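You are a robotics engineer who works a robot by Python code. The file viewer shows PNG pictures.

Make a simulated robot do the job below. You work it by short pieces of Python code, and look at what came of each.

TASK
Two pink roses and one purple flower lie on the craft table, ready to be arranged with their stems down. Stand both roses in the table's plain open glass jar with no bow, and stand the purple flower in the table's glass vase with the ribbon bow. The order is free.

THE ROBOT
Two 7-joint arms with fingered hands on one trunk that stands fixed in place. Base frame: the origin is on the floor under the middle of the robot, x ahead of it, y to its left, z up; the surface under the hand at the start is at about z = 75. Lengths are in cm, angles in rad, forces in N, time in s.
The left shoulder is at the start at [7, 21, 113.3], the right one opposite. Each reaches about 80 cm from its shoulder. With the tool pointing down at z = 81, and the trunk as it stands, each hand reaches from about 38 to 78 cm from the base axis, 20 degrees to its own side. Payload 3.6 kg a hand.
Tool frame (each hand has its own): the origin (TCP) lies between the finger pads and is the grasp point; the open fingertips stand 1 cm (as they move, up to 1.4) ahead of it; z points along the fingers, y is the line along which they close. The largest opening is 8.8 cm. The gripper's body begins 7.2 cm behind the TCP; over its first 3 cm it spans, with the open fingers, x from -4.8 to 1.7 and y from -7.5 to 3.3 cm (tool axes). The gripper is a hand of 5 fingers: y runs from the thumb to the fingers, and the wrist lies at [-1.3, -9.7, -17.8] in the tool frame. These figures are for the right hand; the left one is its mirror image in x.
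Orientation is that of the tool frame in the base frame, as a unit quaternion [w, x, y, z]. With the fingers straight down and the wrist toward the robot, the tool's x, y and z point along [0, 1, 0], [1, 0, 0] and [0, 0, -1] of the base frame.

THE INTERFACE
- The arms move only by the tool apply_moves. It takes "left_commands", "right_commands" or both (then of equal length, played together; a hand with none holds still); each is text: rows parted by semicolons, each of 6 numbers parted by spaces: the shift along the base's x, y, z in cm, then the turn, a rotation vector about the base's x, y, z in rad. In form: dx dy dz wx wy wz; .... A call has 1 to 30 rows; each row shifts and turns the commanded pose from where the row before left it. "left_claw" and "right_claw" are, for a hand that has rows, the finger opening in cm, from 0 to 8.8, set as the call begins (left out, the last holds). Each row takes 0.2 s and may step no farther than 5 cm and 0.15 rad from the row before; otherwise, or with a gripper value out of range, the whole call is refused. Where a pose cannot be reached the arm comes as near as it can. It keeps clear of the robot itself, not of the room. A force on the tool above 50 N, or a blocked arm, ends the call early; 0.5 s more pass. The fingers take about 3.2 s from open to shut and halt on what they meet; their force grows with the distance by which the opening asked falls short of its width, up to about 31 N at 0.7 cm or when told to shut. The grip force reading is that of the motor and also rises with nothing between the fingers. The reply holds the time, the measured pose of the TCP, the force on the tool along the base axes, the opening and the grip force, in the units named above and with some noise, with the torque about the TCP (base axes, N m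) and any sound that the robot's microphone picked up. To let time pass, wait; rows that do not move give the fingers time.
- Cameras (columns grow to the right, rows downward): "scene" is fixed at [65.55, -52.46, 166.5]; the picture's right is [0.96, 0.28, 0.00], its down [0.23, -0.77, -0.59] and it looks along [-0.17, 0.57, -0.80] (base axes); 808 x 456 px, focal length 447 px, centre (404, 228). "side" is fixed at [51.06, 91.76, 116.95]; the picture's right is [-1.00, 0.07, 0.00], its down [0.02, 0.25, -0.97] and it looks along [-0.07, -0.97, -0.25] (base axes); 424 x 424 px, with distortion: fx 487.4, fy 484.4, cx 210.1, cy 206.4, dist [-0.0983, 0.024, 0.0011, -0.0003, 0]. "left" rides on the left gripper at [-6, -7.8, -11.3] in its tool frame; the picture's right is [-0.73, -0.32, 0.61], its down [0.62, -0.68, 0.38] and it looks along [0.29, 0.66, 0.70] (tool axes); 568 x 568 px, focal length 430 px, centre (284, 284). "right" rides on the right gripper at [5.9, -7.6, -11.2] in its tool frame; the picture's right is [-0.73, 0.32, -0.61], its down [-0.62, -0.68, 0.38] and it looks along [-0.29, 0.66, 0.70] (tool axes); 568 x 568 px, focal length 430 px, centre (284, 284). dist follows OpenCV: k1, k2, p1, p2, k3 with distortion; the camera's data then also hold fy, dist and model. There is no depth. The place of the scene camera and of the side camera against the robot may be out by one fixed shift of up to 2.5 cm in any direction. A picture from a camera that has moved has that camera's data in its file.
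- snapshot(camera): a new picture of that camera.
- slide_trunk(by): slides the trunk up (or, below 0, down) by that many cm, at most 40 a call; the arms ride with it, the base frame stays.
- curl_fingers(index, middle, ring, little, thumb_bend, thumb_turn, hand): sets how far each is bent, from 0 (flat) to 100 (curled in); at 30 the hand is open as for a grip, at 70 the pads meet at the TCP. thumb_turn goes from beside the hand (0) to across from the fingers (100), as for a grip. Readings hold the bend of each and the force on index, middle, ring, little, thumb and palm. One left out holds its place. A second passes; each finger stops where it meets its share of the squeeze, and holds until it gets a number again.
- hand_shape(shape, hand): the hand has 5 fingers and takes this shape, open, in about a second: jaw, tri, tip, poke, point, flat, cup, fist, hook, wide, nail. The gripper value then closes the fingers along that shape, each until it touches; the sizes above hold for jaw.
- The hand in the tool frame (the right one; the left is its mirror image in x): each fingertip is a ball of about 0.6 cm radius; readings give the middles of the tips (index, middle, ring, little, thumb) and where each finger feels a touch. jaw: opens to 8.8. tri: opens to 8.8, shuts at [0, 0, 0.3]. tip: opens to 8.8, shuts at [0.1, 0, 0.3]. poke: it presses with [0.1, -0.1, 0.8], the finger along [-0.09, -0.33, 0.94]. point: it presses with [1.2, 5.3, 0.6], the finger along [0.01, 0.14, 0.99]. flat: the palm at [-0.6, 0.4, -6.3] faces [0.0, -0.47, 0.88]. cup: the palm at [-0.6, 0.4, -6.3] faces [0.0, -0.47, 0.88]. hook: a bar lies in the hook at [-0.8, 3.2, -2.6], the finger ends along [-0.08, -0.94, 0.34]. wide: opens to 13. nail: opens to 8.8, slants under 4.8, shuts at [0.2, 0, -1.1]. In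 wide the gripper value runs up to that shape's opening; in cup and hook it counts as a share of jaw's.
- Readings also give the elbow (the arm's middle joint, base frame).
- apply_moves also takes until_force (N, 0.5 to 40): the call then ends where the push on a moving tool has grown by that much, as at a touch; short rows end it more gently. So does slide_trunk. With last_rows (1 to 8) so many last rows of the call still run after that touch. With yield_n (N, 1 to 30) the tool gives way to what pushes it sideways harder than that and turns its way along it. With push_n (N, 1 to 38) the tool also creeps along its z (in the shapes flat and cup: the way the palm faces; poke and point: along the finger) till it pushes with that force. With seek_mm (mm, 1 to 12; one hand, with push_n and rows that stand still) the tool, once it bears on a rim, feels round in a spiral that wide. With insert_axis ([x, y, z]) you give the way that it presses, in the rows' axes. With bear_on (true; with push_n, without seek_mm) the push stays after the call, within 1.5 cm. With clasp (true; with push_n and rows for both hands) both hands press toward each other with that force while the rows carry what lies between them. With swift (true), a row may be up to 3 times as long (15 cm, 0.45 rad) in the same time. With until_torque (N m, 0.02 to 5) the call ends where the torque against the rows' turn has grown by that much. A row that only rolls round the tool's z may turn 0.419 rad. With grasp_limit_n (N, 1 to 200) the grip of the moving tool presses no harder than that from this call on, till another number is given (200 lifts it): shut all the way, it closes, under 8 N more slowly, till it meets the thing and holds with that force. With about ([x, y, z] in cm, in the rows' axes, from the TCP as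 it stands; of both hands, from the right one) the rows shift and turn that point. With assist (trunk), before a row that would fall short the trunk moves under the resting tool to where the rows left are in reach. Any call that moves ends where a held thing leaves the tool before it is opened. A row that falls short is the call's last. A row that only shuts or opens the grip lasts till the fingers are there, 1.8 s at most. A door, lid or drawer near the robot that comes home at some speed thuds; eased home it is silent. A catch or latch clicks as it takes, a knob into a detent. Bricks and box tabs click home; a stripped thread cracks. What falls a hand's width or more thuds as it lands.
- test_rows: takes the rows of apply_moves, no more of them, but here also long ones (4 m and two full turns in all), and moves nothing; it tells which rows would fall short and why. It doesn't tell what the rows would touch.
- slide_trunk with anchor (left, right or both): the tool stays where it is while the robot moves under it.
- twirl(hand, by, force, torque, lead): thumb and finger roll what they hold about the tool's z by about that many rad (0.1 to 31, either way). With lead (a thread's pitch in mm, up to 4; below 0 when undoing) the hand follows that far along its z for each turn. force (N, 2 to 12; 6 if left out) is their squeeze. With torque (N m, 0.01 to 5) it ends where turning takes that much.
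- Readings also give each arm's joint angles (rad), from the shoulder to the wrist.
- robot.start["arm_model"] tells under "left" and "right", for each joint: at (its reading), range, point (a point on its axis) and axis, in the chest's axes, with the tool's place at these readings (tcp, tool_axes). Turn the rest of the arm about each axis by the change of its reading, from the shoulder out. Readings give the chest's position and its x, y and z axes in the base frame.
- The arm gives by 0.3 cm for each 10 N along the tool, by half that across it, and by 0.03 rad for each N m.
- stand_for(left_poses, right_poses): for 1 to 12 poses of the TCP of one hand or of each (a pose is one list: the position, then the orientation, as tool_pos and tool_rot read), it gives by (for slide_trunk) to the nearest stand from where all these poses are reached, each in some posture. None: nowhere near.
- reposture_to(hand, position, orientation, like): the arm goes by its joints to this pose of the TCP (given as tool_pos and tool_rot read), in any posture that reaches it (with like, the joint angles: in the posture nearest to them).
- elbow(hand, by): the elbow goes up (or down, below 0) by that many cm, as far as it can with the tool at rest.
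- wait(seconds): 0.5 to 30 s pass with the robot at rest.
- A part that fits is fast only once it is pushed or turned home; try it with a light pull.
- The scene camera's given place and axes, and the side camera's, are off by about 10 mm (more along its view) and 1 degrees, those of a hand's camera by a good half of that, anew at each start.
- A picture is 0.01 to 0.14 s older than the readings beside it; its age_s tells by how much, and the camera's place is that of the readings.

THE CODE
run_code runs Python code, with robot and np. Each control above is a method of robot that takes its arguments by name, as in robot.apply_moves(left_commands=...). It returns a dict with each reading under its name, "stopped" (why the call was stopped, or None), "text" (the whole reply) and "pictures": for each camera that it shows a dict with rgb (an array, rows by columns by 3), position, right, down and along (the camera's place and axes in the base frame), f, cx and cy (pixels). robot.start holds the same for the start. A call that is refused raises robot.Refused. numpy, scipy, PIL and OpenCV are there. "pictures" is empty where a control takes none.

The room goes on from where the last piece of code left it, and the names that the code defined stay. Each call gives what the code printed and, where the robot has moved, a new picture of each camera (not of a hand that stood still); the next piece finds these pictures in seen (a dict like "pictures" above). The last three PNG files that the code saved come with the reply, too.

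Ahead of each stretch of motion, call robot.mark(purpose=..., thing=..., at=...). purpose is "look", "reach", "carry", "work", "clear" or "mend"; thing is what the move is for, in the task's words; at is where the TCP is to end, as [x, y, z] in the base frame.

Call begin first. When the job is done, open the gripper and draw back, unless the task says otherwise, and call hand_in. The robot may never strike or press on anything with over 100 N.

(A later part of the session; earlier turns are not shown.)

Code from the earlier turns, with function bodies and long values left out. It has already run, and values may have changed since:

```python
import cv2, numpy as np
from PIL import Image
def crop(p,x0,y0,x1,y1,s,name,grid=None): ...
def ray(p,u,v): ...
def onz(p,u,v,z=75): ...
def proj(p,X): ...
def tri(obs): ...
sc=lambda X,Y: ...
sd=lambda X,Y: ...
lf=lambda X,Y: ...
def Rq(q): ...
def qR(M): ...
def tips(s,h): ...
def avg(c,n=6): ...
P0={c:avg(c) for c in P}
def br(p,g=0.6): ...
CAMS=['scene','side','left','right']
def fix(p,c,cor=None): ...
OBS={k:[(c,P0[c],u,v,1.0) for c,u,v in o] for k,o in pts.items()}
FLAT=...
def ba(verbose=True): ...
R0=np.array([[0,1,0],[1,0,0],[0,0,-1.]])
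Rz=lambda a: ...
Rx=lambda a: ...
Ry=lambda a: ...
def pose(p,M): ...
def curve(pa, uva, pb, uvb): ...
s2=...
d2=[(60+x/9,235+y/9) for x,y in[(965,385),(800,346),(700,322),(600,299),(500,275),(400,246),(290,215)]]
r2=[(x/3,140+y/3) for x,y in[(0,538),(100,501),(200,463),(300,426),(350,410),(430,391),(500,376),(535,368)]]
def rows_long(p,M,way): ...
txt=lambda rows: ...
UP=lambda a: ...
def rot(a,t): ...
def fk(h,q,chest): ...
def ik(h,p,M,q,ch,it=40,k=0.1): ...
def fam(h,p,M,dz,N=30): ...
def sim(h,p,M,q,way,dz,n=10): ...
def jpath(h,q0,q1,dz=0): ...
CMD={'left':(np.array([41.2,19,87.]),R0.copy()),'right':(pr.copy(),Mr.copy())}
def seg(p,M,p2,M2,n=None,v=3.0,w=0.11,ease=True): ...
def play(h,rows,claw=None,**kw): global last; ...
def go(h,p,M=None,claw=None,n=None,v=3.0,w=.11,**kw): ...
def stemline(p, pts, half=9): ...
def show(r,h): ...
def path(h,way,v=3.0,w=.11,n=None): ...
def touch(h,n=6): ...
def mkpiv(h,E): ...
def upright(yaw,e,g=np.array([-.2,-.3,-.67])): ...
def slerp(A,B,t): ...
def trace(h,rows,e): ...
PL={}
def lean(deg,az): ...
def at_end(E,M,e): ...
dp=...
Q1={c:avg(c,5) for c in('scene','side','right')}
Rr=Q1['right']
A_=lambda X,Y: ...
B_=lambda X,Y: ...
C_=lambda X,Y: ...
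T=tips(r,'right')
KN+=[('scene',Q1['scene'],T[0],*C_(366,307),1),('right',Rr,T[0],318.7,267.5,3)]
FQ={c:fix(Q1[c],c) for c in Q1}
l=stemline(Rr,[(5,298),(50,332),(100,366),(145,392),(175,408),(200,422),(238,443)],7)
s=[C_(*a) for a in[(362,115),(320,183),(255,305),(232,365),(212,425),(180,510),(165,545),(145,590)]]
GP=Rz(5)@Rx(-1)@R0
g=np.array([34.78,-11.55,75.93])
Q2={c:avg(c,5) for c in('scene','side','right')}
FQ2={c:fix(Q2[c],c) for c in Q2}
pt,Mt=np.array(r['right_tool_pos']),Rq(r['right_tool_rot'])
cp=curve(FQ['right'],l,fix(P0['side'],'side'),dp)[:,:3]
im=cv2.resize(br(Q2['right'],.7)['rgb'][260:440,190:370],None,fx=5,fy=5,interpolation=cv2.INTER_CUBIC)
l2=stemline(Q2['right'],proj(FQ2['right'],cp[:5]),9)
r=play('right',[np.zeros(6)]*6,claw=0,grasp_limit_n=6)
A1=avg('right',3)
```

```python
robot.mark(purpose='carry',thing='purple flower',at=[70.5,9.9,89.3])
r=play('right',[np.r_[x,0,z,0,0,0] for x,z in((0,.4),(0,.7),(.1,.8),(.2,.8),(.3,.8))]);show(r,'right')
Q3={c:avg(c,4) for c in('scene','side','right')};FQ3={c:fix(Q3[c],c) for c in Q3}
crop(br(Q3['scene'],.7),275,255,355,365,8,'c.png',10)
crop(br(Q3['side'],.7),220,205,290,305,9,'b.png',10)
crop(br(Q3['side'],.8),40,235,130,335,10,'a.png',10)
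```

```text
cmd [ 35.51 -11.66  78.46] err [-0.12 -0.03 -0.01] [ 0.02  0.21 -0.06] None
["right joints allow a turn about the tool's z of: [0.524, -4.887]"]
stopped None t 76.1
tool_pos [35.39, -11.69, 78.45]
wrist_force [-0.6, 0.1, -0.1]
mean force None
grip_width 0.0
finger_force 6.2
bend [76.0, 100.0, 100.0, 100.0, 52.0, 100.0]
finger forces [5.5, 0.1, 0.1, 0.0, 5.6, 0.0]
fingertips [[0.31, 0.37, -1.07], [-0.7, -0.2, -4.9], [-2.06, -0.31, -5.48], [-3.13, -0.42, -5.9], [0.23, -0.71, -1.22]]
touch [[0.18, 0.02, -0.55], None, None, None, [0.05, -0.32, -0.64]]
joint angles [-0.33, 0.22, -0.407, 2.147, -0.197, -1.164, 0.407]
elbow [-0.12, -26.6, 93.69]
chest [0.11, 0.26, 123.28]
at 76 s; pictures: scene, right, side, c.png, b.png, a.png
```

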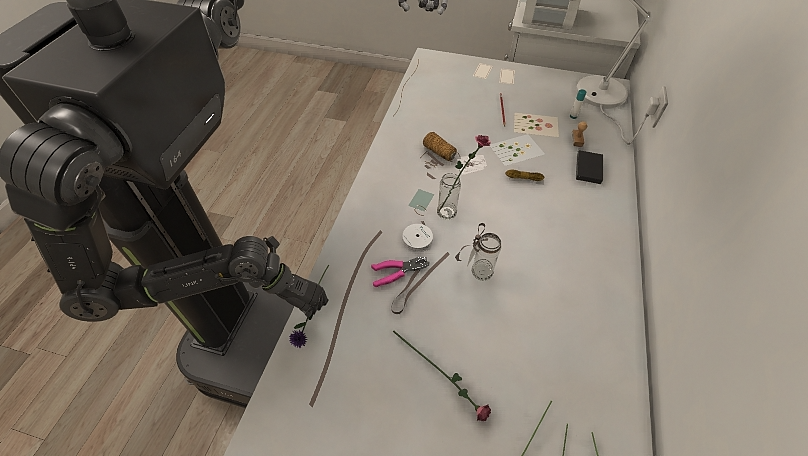

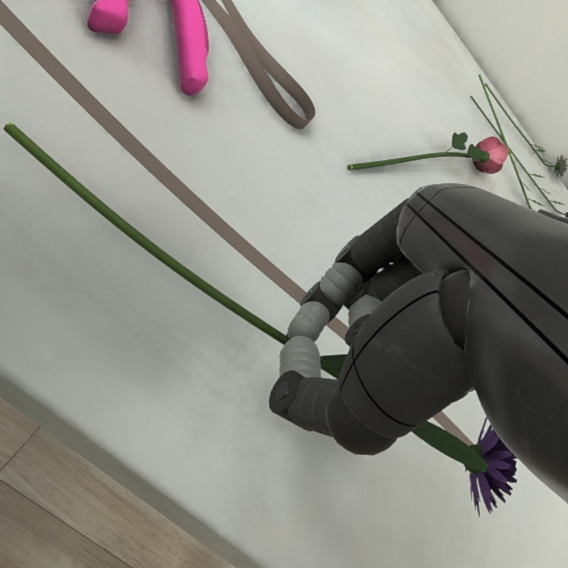

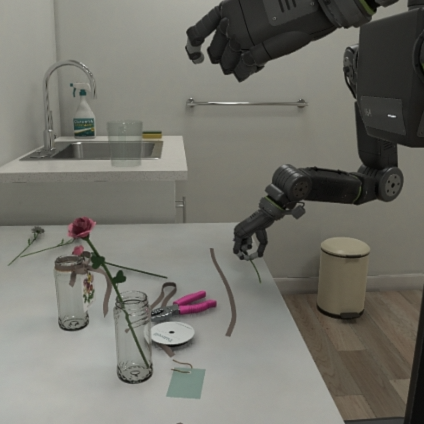

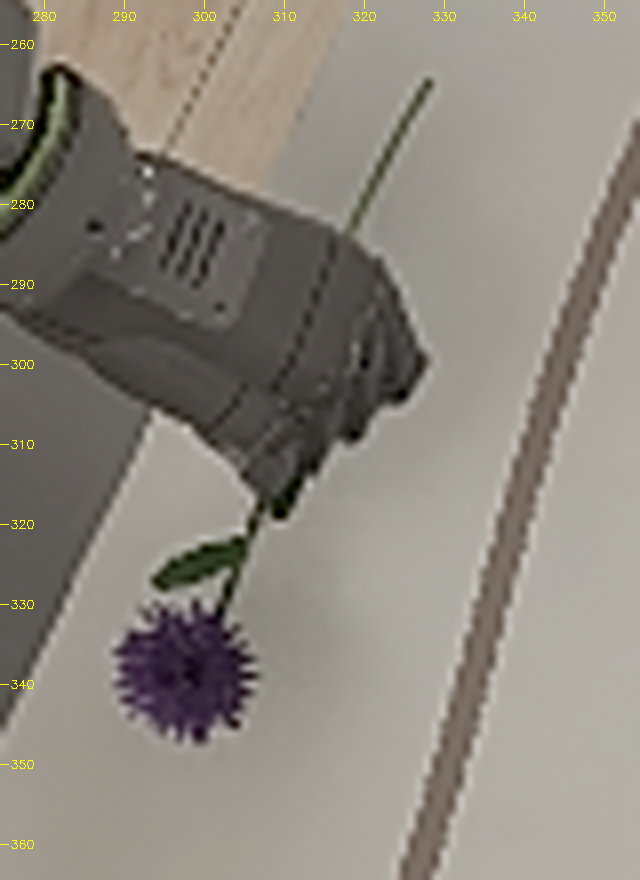

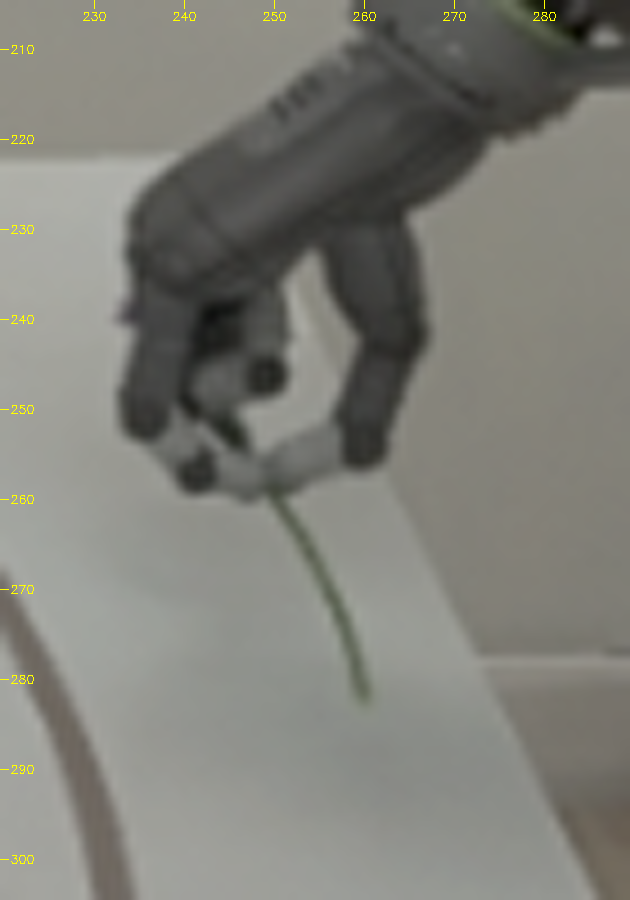

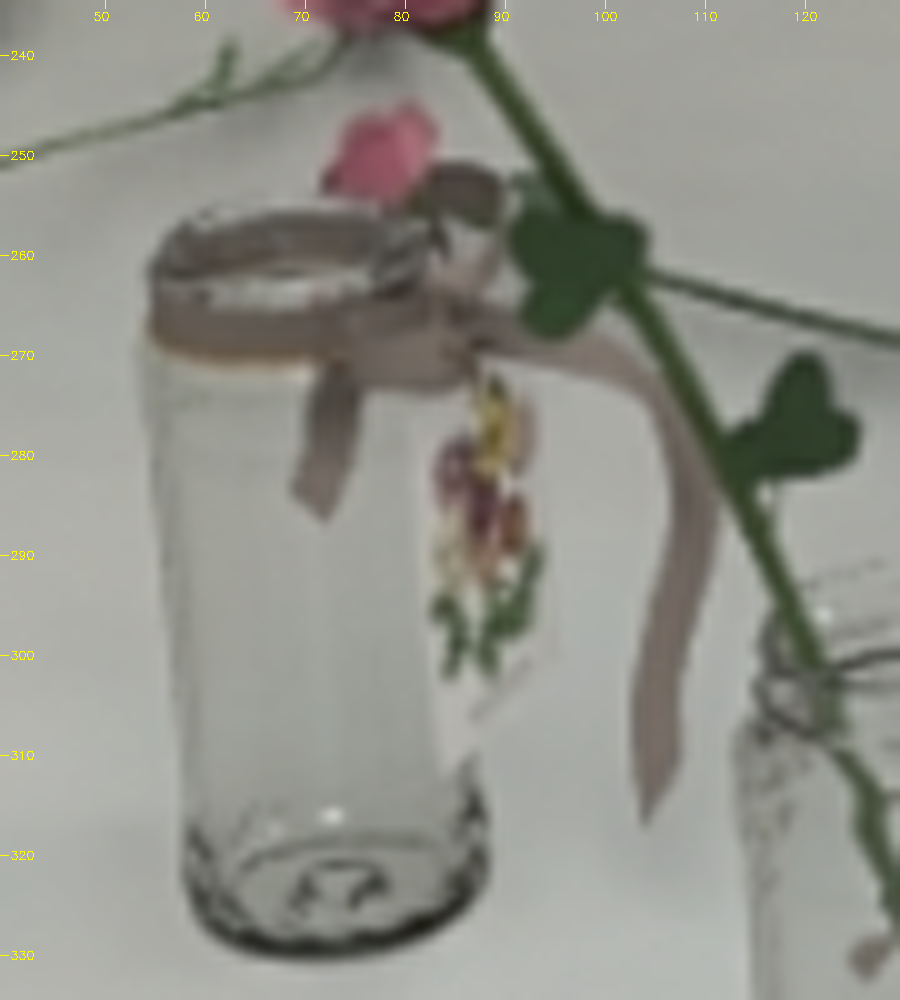

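```python
pt,Mt=np.array(r['right_tool_pos']),Rq(r['right_tool_rot'])
X,e=tri([(FQ3['scene'],275+431/8,255+78/8),(FQ3['side'],220+365/9,205+702/9),(FQ3['right'],9,127)]);ep=(X-pt)@Mt;print(X,e,ep)
X,e=tri([(FQ3['scene'],275+186/8,255+670/8),(FQ3['right'],492,467)]);hp=(X-pt)@Mt;print(X,e,hp)
print('bow loop',tri([(fix(P0['left'],'left'),330+485/3,130+105/3),(FQ3['side'],85,251)]))
gR=np.array([.2,-.2,-.65]);VASE=np.array([70.53,9.87,87.8])
for yaw in(80,95):
    Mf=upright(yaw,ep,gR);pf=VASE+[0,0,3.0]-Mf@ep;p0,M0=CMD['right']
    way=[(p0+[2,.5,5],slerp(M0,Mf,.12)),(np.array([50,-4,97]),slerp(M0,Mf,.58)),(pf+[-7,-5,-.3],slerp(M0,Mf,.87)),(pf,Mf)]
    rows=path('right',way,v=2.6,w=.1);PL[yaw]=rows
    fin=at_end(VASE+[-1.2,0,-9.8],lean(13,15)@Mf,ep)
    print(yaw,len(rows),robot.test_rows(right_commands=txt(rows+rows_long(pf,Mf,[fin])))['text'].split('\n')[0])
    sim('right',p0,M0,r['right_joint angles'],way+[fin],10,8)
print(trace('right',PL[80],ep))
```

```text
[34.76 -0.1  78.27] [0.08 0.03 0.08] [11.61  0.37 -0.02]
[ 36.26 -20.46  81.17] [0.1 0.1] [-8.86  0.11 -2.58]
bow loop (array([68.26,  6.81, 88.46]), array([0.06, 0.06]))
80 24 every row is in reach
   [ 37.51 -11.16  83.46] q [-0.27  0.22 -0.48  2.24 -0.31 -1.22  0.27] err 0.00 mg 0.19 dq 0.02 el [  1. -26.  94.] wr [ 26. -12. 100.]
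   [50. -4. 97.] q [ 0.16  0.15 -0.72  2.12 -0.48 -1.12 -0.3 ] err 0.00 mg 0.18 dq 0.07 el [ 14. -24.  94.] wr [ 32.  -5. 106.]
   [ 64.22   4.96 102.09] q [ 0.63  0.08 -0.87  1.55 -0.4  -0.73 -0.48] err 0.00 mg 0.33 dq 0.09 el [ 27. -21. 100.] wr [ 45.   1. 107.]
   [ 71.22   9.96 102.39] q [ 0.87 -0.05 -0.97  1.05 -0.52 -0.4  -0.4 ] err 0.00 mg 0.35 dq 0.08 el [ 31. -17. 105.] wr [ 52.   4. 105.]
   [72.52 10.63 89.14] q [ 0.94 -0.35 -0.72  0.28 -1.6  -0.08  0.52] err 0.43 mg 0.05 dq 0.65 el [ 31.  -9. 109.] wr [54.  4. 97.]
95 25 right hand would fall short: row 26 (row 26: the arm is stretched; short by 0.6 cm and 0.017 rad; the last pose is in reach with the trunk moved by -15.0 cm; with assist the robot looks for a place from which the rows are in reach)
   [ 37.51 -11.16  83.46] q [-0.28  0.25 -0.48  2.24 -0.29 -1.18  0.28] err 0.00 mg 0.23 dq 0.02 el [  1. -27.  94.] wr [ 26. -12. 100.]
   [50. -4. 97.] q [ 0.19  0.32 -0.74  2.16 -0.32 -0.99 -0.25] err 0.00 mg 0.24 dq 0.07 el [ 15. -29.  95.] wr [ 32.  -8. 106.]
   [ 64.17   5.14 102.09] q [ 0.73  0.25 -0.98  1.57 -0.14 -0.51 -0.51] err 0.00 mg 0.42 dq 0.09 el [ 28. -26. 102.] wr [ 46.  -4. 106.]
   [ 71.17  10.14 102.39] q [ 0.98  0.08 -1.13  1.05 -0.12 -0.12 -0.57] err 0.00 mg 0.49 dq 0.08 el [ 33. -21. 107.] wr [ 54.  -1. 105.]
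   [72.47 10.81 89.14] q [ 1.02 -0.22 -1.26  0.29 -0.07  0.23 -0.47] err 0.67 mg 0.18 dq 0.18 el [ 32. -12. 109.] wr [56. -0. 96.]
[[ 35.77 -11.62  79.23  34.91  -0.05  78.79]
 [ 36.34 -11.49  80.86  35.05   0.01  79.86]
 [ 37.21 -11.25  82.88  35.38   0.08  81.11]
 [ 38.2  -10.92  84.67  35.88   0.17  82.11]
 [ 39.29 -10.45  86.4   36.53   0.32  83.04]
 [ 40.47  -9.84  88.08  37.33   0.53  83.92]
 [ 41.73  -9.13  89.71  38.27   0.78  84.74]
 [ 43.07  -8.32  91.26  39.37   1.06  85.5 ]
 [ 44.48  -7.44  92.72  40.6    1.36  86.21]
 [ 45.95  -6.51  94.07  41.98   1.67  86.85]
 [ 47.48  -5.55  95.31  43.48   1.98  87.43]
 [ 49.06  -4.57  96.42  45.1    2.3   87.93]
 [ 50.7   -3.58  97.4   46.83   2.62  88.37]
 [ 52.5   -2.49  98.36  48.79   3.05  88.86]
 [ 54.46  -1.29  99.3   50.94   3.58  89.37]
 [ 56.53  -0.01 100.17  53.24   4.21  89.86]
 [ 58.65   1.33 100.93  55.64   4.9   90.3 ]
 [ 60.79   2.7  101.54  58.09   5.64  90.63]
 [ 62.9    4.08 101.95  60.54   6.39  90.81]
 [ 64.94   5.45 102.14  62.96   7.14  90.83]
 [ 66.96   6.87 102.27  65.38   7.95  90.81]
 [ 68.99   8.32 102.35  67.82   8.83  90.81]
 [ 70.51   9.44 102.39  69.67   9.53  90.81]
 [ 71.22   9.96 102.39  70.53   9.87  90.8 ]]
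at 76 s; pictures: scene, side
```

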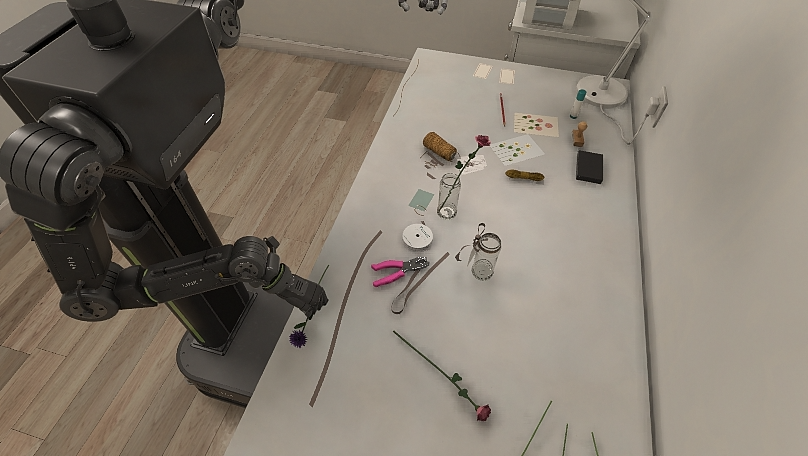

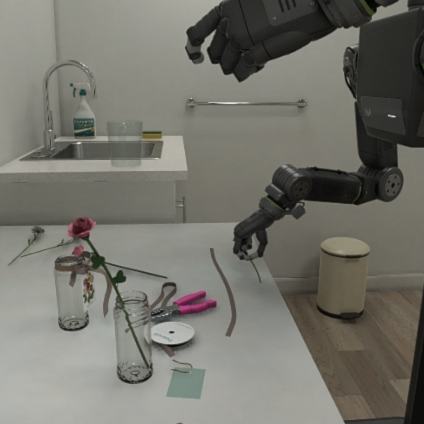

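```python
r=play('right',PL[80]);show(r,'right')
Q4={c:avg(c,4) for c in CAMS};FQ4={c:fix(Q4[c],c) for c in Q4}
crop(br(Q4['scene'],.7),450,150,530,290,7,'c.png',10)
crop(br(Q4['side'],.7),30,130,130,290,6,'b.png',10)
crop(br(Q4['left'],.7),330,270,490,450,5,'a.png',10)
```

```text
cmd [ 71.22   9.96 102.39] err [ 0.09  0.02 -0.  ] [-0.12  0.    0.02] None
["right joints allow a turn about the tool's z of: [0.175, -1.396]"]
stopped None t 81.5
tool_pos [71.31, 9.98, 102.39]
wrist_force [0.9, -0.2, -1.1]
mean force None
grip_width 0.0
finger_force 5.9
bend [75.0, 100.0, 100.0, 100.0, 53.0, 100.0]
finger forces [6.3, 0.0, 0.1, 0.1, 5.7, 0.1]
fingertips [[0.31, 0.37, -1.07], [-0.7, -0.2, -4.9], [-2.13, -0.29, -5.46], [-3.13, -0.42, -5.9], [0.12, -0.69, -1.12]]
touch [[0.11, 0.05, -0.66], None, None, None, [0.06, -0.39, -0.71]]
joint angles [0.878, -0.031, -1.0, 1.082, -0.508, -0.421, -0.379]
elbow [31.65, -17.7, 104.91]
chest [0.33, 0.23, 123.39]
at 82 s; pictures: scene, right, side, c.png, b.png, a.png
```

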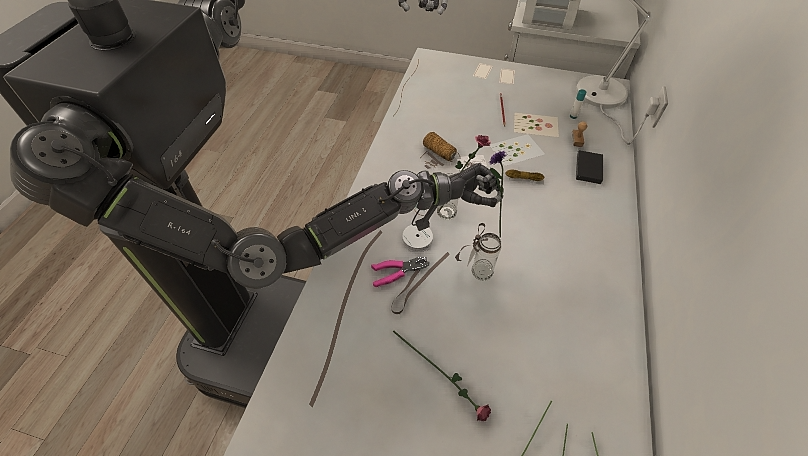

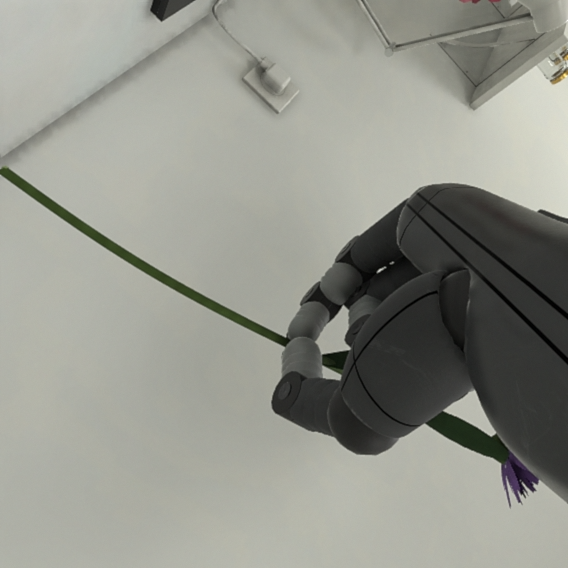

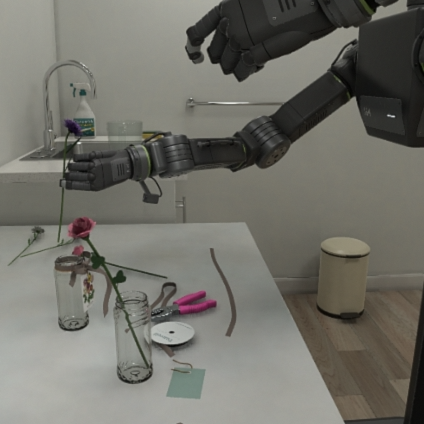

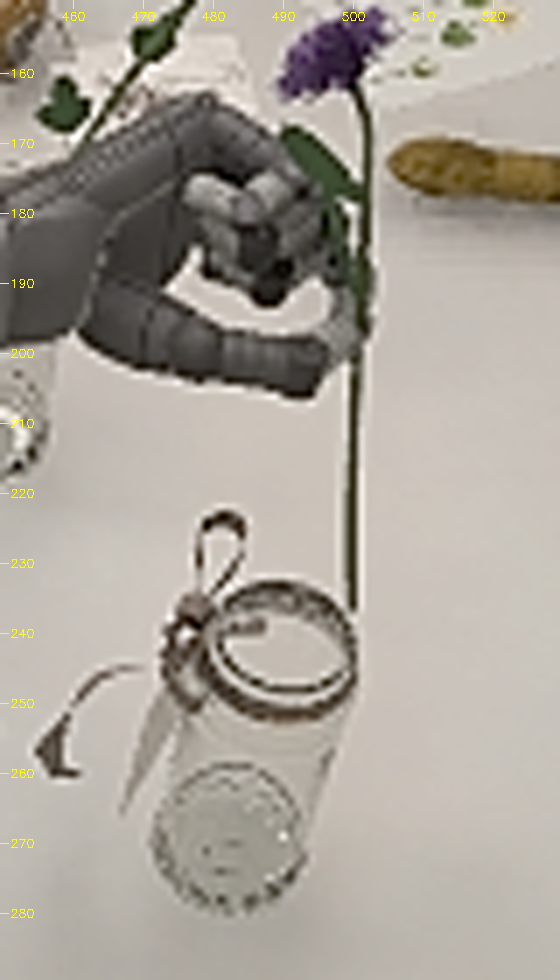

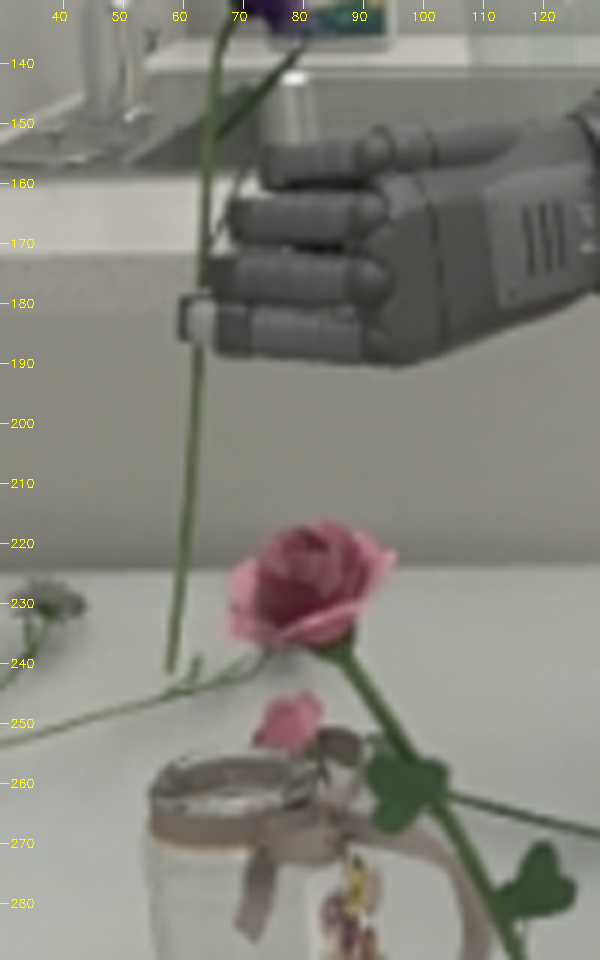

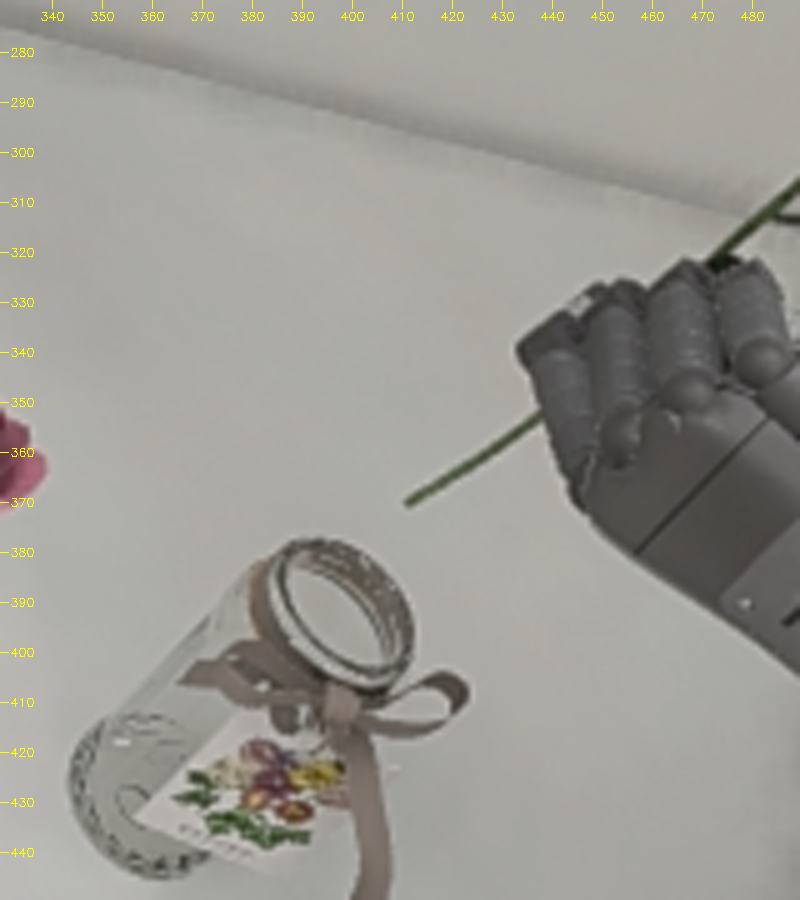

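```python
pt,Mt=np.array(r['right_tool_pos']),Rq(r['right_tool_rot'])
X,e=tri([(FQ4['scene'],450+353/7,150+610/7),(FQ4['side'],30+170/6,130+672/6),(FQ4['left'],330+405/5,270+504/5)]);ep=(X-pt)@Mt;print(X,e,ep)
V,ev=tri([(FQ4['scene'],490.7,241),(FQ4['side'],69.3,260.2),(FQ4['left'],330+342/5,270+612/5)]);print('vase',V,ev)
Mu=upright(80,ep,gR)
if e.max()<.3 and np.linalg.norm(V-VASE)<.5:
    r=play('right',path('right',[at_end(VASE+[0,0,1.3],slerp(CMD['right'][1],Mu,.6),ep),at_end(VASE+[0,0,-1.2],Mu,ep)],v=1.2,w=.05));show(r,'right')
    Q5={c:avg(c,3) for c in CAMS}
    crop(br(Q5['scene'],.7),450,150,530,290,6,'c.png',10)
    crop(br(Q5['side'],.7),30,150,130,290,6,'b.png',10)
    crop(br(Q5['left'],.7),330,290,490,450,5,'a.png',10)
```

```text
[72.36  8.99 91.  ] [0.04 0.05 0.08] [11.33 -0.21  1.83]
vase [70.54  9.75 87.88] [0.05 0.1  0.07]
cmd [71.23  9.95 98.06] err [ 0.04 -0.14 -0.06] [-0.22  0.1   0.15] None
["right joints allow a turn about the tool's z of: [0.175, -1.222]"]
stopped None t 83.5
tool_pos [71.27, 9.81, 98.0]
wrist_force [0.2, -0.6, 0.1]
mean force None
grip_width 0.0
finger_force 6.7
bend [75.0, 100.0, 100.0, 100.0, 53.0, 100.0]
finger forces [7.2, 0.0, 0.1, 0.1, 6.5, 0.0]
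fingertips [[0.31, 0.37, -1.07], [-0.7, -0.2, -4.9], [-2.13, -0.29, -5.46], [-3.13, -0.42, -5.9], [0.12, -0.69, -1.12]]
touch [[0.12, 0.01, -0.56], None, None, None, [0.14, -0.32, -0.69]]
joint angles [0.927, -0.023, -1.115, 0.99, -0.394, -0.41, -0.213]
elbow [32.28, -17.96, 105.98]
chest [0.33, 0.24, 123.42]
at 84 s; pictures: scene, right, side, c.png, b.png, a.png
```

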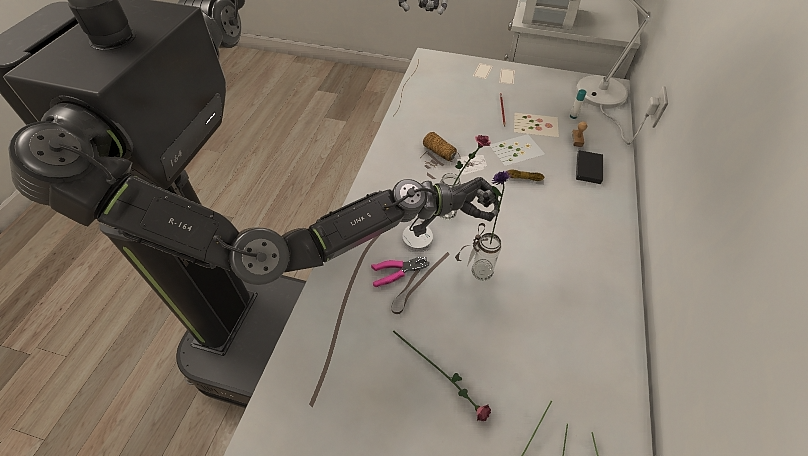

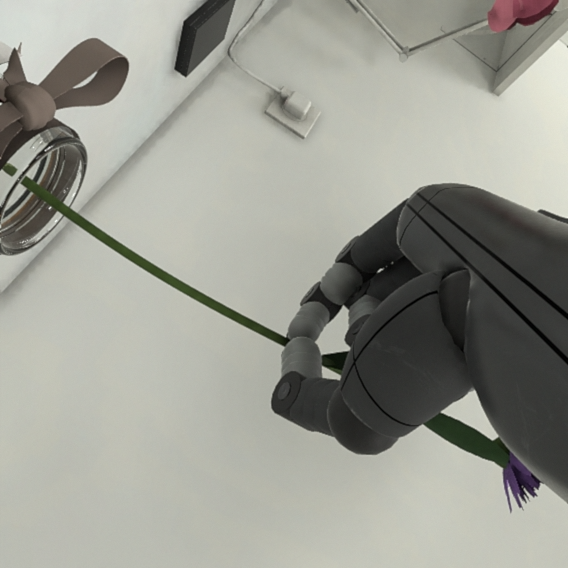

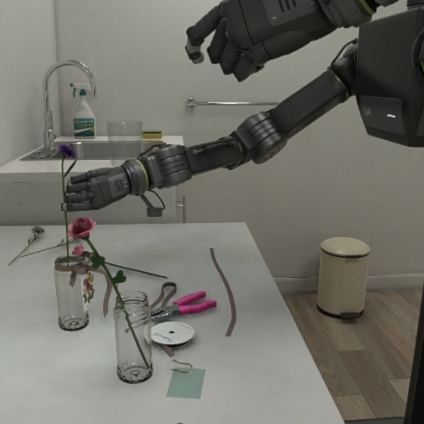

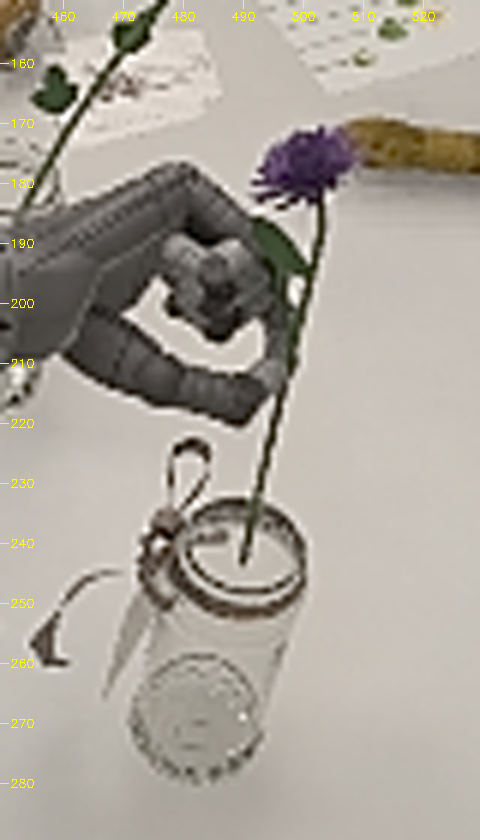

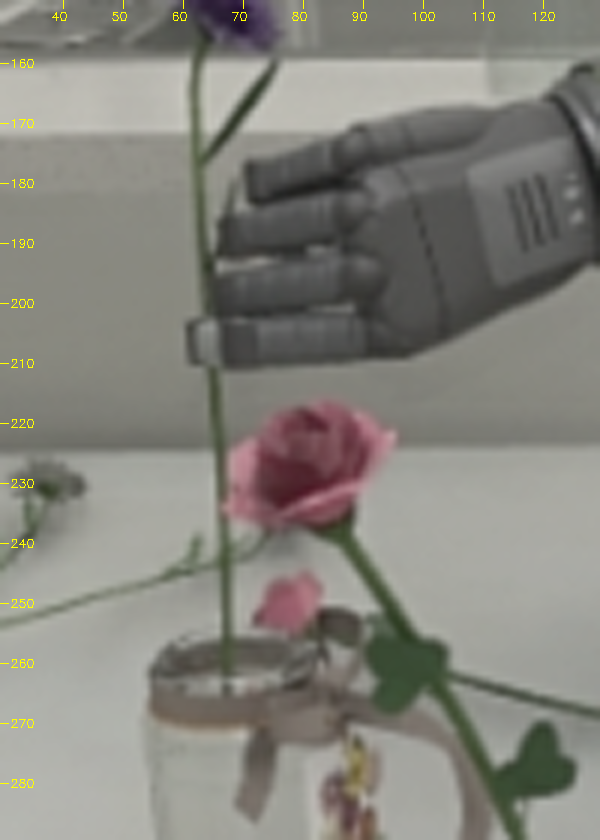

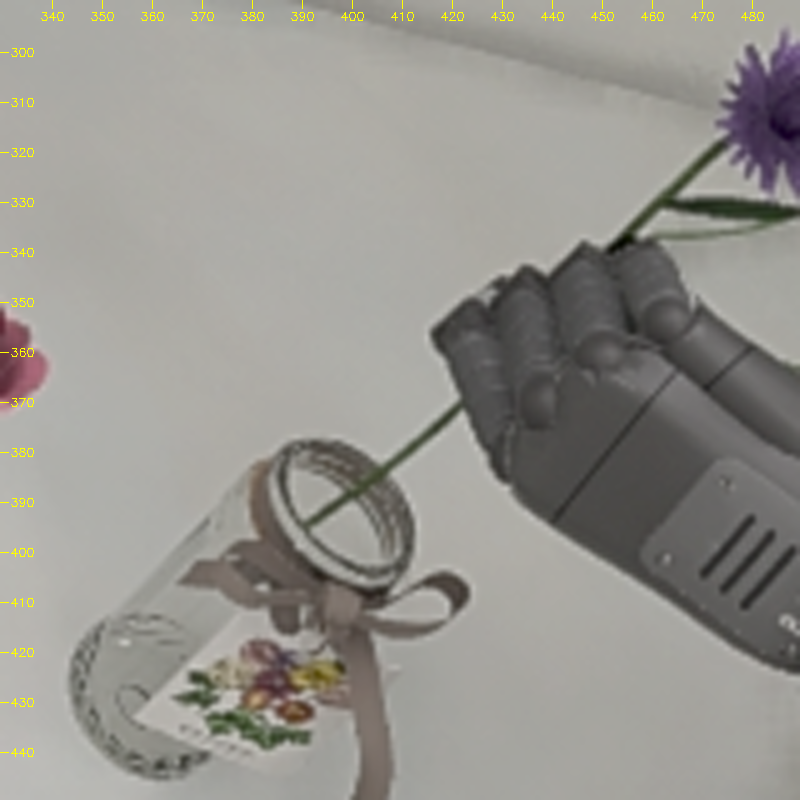

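```python
az=-10;u=np.array([np.cos(np.radians(az)),np.sin(np.radians(az)),0])
fin=at_end(VASE+1.1*u+[0,0,1.55],lean(10,az)@Mu,gR)
robot.mark(purpose='carry',thing='purple flower',at=[float(a) for a in fin[0]])
r=robot.slide_trunk(by=-6.0);print(r['stopped'],r['right_tool_pos'],r['right_finger forces'])
for h in CMD: CMD[h]=(CMD[h][0]+[0,0,-6],CMD[h][1])
r=play('right',path('right',[fin],n=5),until_force=3);show(r,'right')
Q5={c:avg(c,3) for c in CAMS}
crop(br(Q5['scene'],.7),450,180,530,290,7,'c.png',10)
crop(br(Q5['side'],.7),30,190,130,335,6,'b.png',10)
```

```text
None [71.36, 9.84, 91.9] [7.0, 0.1, 0.1, 0.0, 6.4, 0.0]
cmd [72.31  9.76 89.29] err [ 0.21 -0.03 -0.07] [ 0.04  0.14 -0.01] None
["right joints allow a turn about the tool's z of: [0.175, -0.349]"]
stopped None t 86.7
tool_pos [72.52, 9.73, 89.22]
wrist_force [0.1, 0.4, 0.3]
mean force None
grip_width 0.0
finger_force 6.2
bend [75.0, 100.0, 100.0, 100.0, 53.0, 100.0]
finger forces [6.8, 0.0, 0.0, 0.0, 6.5, 0.0]
fingertips [[0.31, 0.37, -1.07], [-0.7, -0.2, -4.9], [-2.13, -0.29, -5.46], [-3.13, -0.42, -5.9], [0.12, -0.69, -1.12]]
touch [[0.14, 0.02, -0.56], None, None, None, [0.07, -0.3, -0.73]]
joint angles [1.08, -0.033, -1.349, 0.838, -0.073, -0.368, -0.119]
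elbow [34.4, -17.27, 103.52]
chest [0.29, 0.33, 117.28]
at 87 s; pictures: scene, right, left, side, c.png, b.png
```

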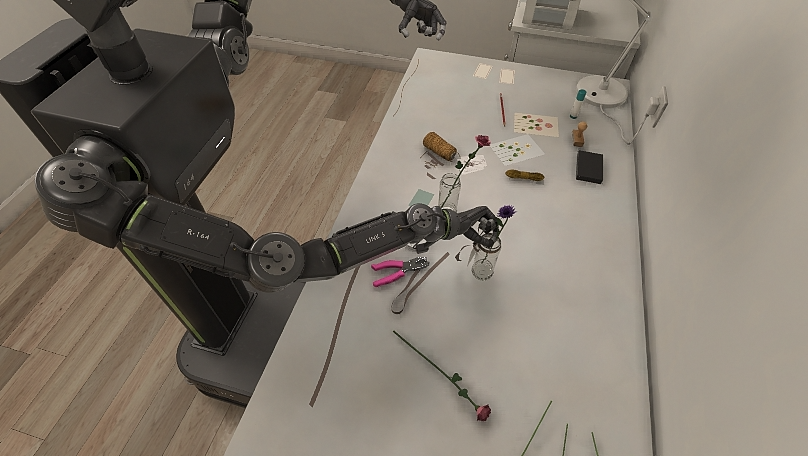

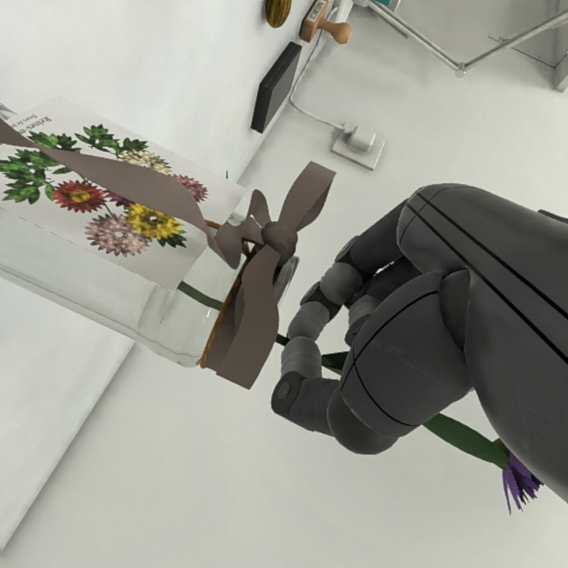

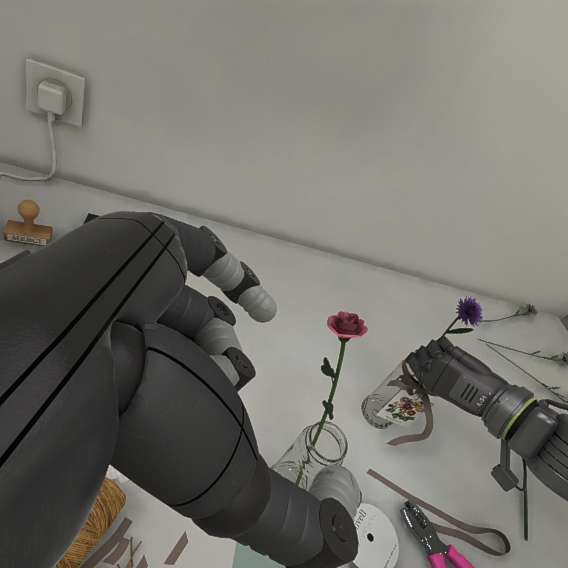

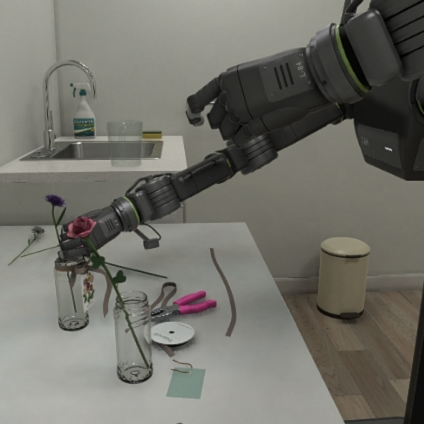

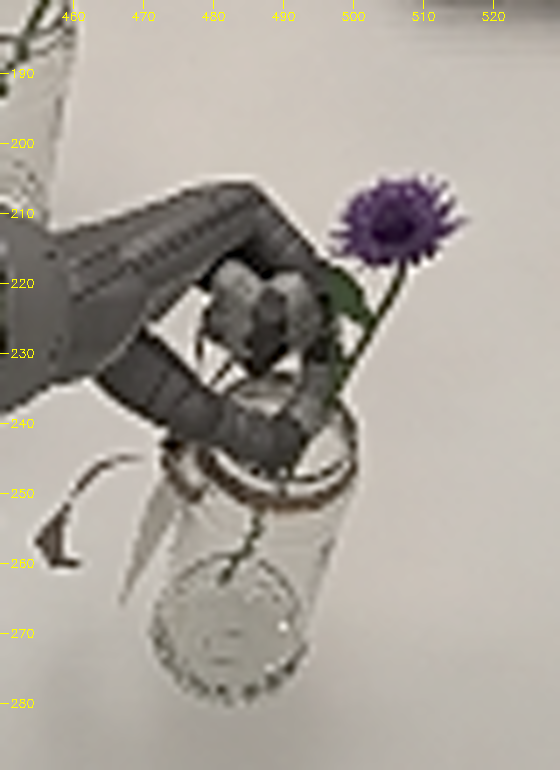

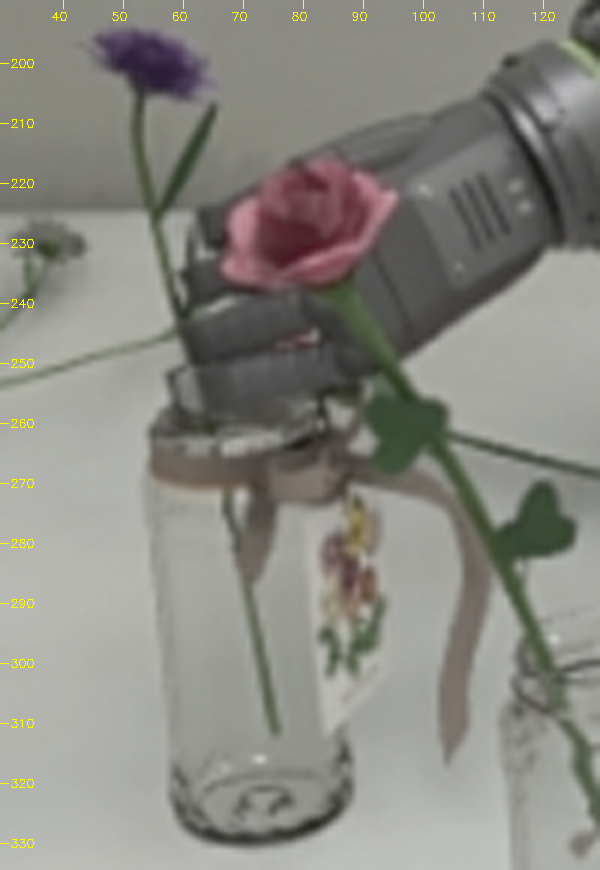

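```python
p0,M0=CMD['right']
robot.mark(purpose='clear',thing='purple flower',at=[float(a) for a in p0+[-9,-2,6]])
r=play('right',[np.zeros(6)]*4+path('right',[(p0+[-3.5,0,2.2],M0),(p0+[-9,-2,6],M0)],v=1.7),claw=2.5);show(r,'right')
Q5={c:avg(c,3) for c in CAMS}
crop(br(Q5['scene'],.7),450,180,530,290,7,'c.png',10)
crop(br(Q5['side'],.7),20,190,130,335,6,'b.png',10)
```

```text
cmd [63.31  7.76 95.29] err [ 0.03 -0.15 -0.11] [-0.02  0.14  0.08] None
["right joints allow a turn about the tool's z of: [1.396, -2.094]"]
stopped None t 90.8
tool_pos [63.34, 7.61, 95.18]
wrist_force [0.2, 0.0, 0.3]
mean force None
grip_width 2.44
finger_force 0.0
bend [70.0, 93.0, 95.0, 96.0, 50.0, 100.0]
finger forces [0.1, 0.1, 0.0, 0.0, 0.0, 0.1]
fingertips [[0.17, 1.8, -1.02], [-0.73, -0.32, -3.99], [-2.14, -0.62, -4.61], [-3.11, -0.7, -5.21], [0.13, -1.92, -1.14]]
touch None
joint angles [1.051, 0.251, -1.347, 1.559, 0.003, -0.805, -0.169]
elbow [33.71, -25.83, 102.62]
chest [0.26, 0.28, 117.28]
at 91 s; pictures: scene, right, side, c.png, b.png
```

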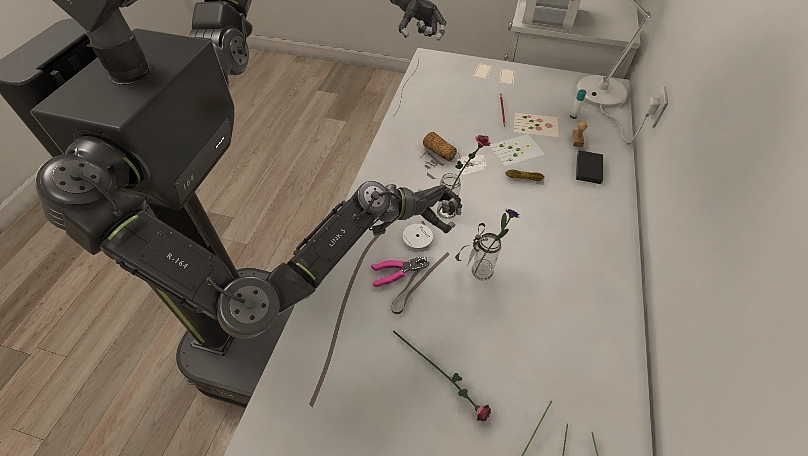

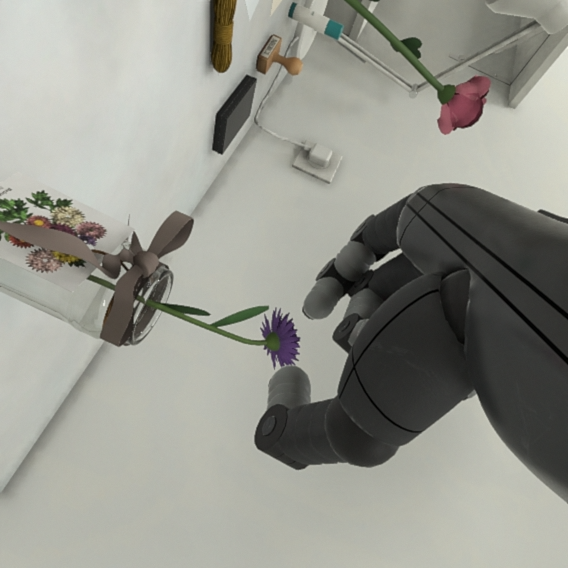

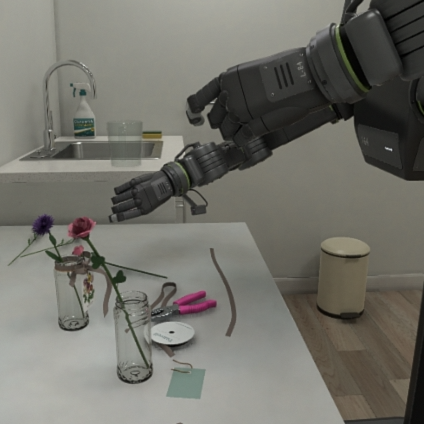

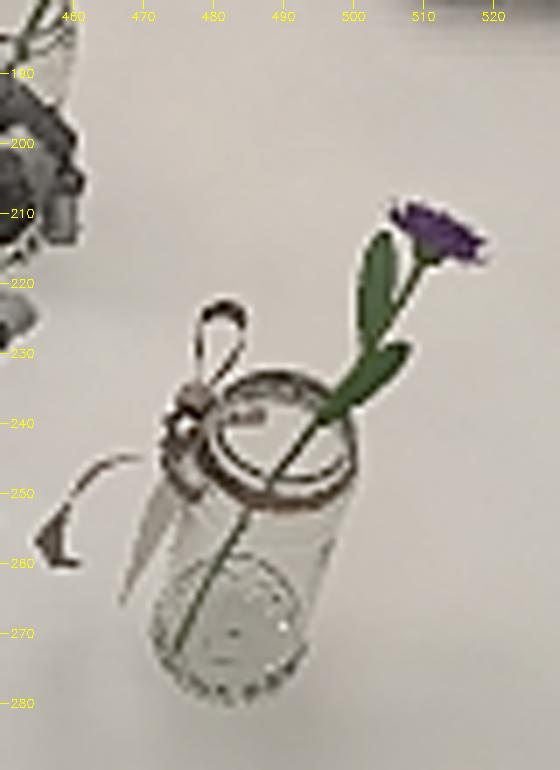

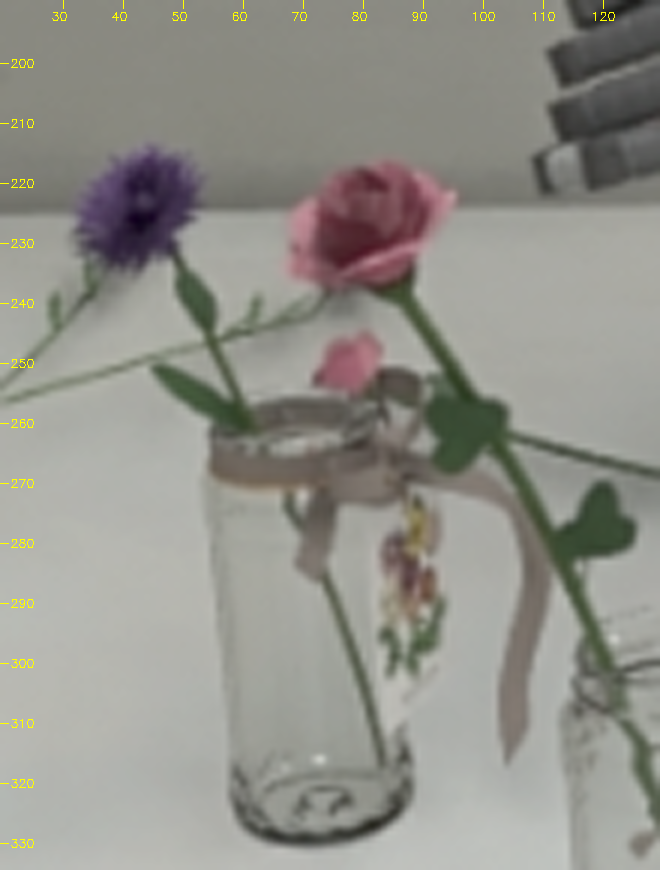

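```python
Fs,Fd=fix(P0['scene'],'scene'),fix(P0['side'],'side')
c2=curve(Fs,s2[:7],Fd,d2);print(c2)
print(curve(fix(P0['right'],'right'),r2[:6],Fd,d2))
print('petiole',tri([(fix(P0['right'],'right'),343/3,140+410/3),(fix(Q1['right'],'right'),270+468/4,60+423/4),(Fs,385+575/9,320+516/9)]))
print('leaf1',tri([(fix(P0['right'],'right'),379/3,140+375/3),(fix(Q1['right'],'right'),270+518/4,60+370/4),(Fs,385+643/9,320+520/9)]))
print('leaf2',tri([(fix(P0['right'],'right'),464/3,140+385/3),(Fd,60+315/9,235+178/9),(Fs,385+708/9,320+660/9)]))
g=np.array([66.9,-17.78,76.1]);G2=Rz(61)@Rx(1)@R0
p0,M0=CMD['right'];pf=g-G2@[.2,0,2.5]+[0,0,14]
way=[(np.array([61,-4,97]),slerp(M0,G2,.4)),(pf,G2)]
rows=path('right',way,v=2.6,w=.11)
print(len(rows),robot.test_rows(right_commands=txt(rows+[np.r_[0,0,-3.4,0,0,0]]))['text'])
sim('right',p0,M0,r['right_joint angles'],way+[(pf-[0,0,3.4],G2)],4,8)
```

```text
[[ 53.99 -11.06  75.36   0.  ]
 [ 57.57 -12.82  75.61   0.02]
 [ 60.45 -14.29  75.81   0.  ]
 [ 63.23 -15.75  75.95   0.  ]
 [ 65.94 -17.18  76.12   0.01]
 [ 68.19 -18.43  76.33   0.  ]
 [ 70.7  -20.13  76.42   0.01]]
[[ 57.6  -12.84  75.62   0.02]
 [ 60.23 -14.19  75.79   0.  ]
 [ 63.18 -15.67  75.98   0.01]
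 [ 66.4  -17.33  76.2    0.01]
 [ 68.07 -18.29  76.35   0.01]
 [ 70.76 -20.1   76.46   0.  ]]
petiole (array([ 67.93, -18.16,  76.2 ]), array([0.06, 0.03, 0.04]))
leaf1 (array([ 69.39, -18.3 ,  77.43]), array([0.04, 0.03, 0.03]))
leaf2 (array([ 71.35, -20.98,  77.49]), array([0.11, 0.08, 0.06]))
14 every row is in reach
right fingertips at the last pose, as now bent (base frame): [[67.8, -16.2, 90.2], [67.7, -18.5, 93.2], [68.7, -19.5, 93.8], [69.6, -20.1, 94.3], [66.1, -19.5, 90.3]]
   [61. -4. 97.] q [ 1.19  0.58 -1.29  1.76  0.72 -0.89 -0.21] err 0.00 mg 0.52 dq 0.09 el [ 33. -36. 108.] wr [ 48. -11. 111.]
   [ 67.11 -17.9   92.6 ] q [ 1.33  0.46 -1.25  0.77  1.77 -1.14 -0.9 ] err 0.00 mg 0.28 dq 0.23 el [ 35. -32. 111.] wr [ 64. -27. 110.]
   [ 67.11 -17.9   89.2 ] q [ 1.31  0.44 -1.34  0.71  1.87 -1.06 -0.97] err 0.00 mg 0.29 dq 0.02 el [ 35. -32. 111.] wr [ 64. -27. 107.]
at 91 s; pictures: scene, side
```

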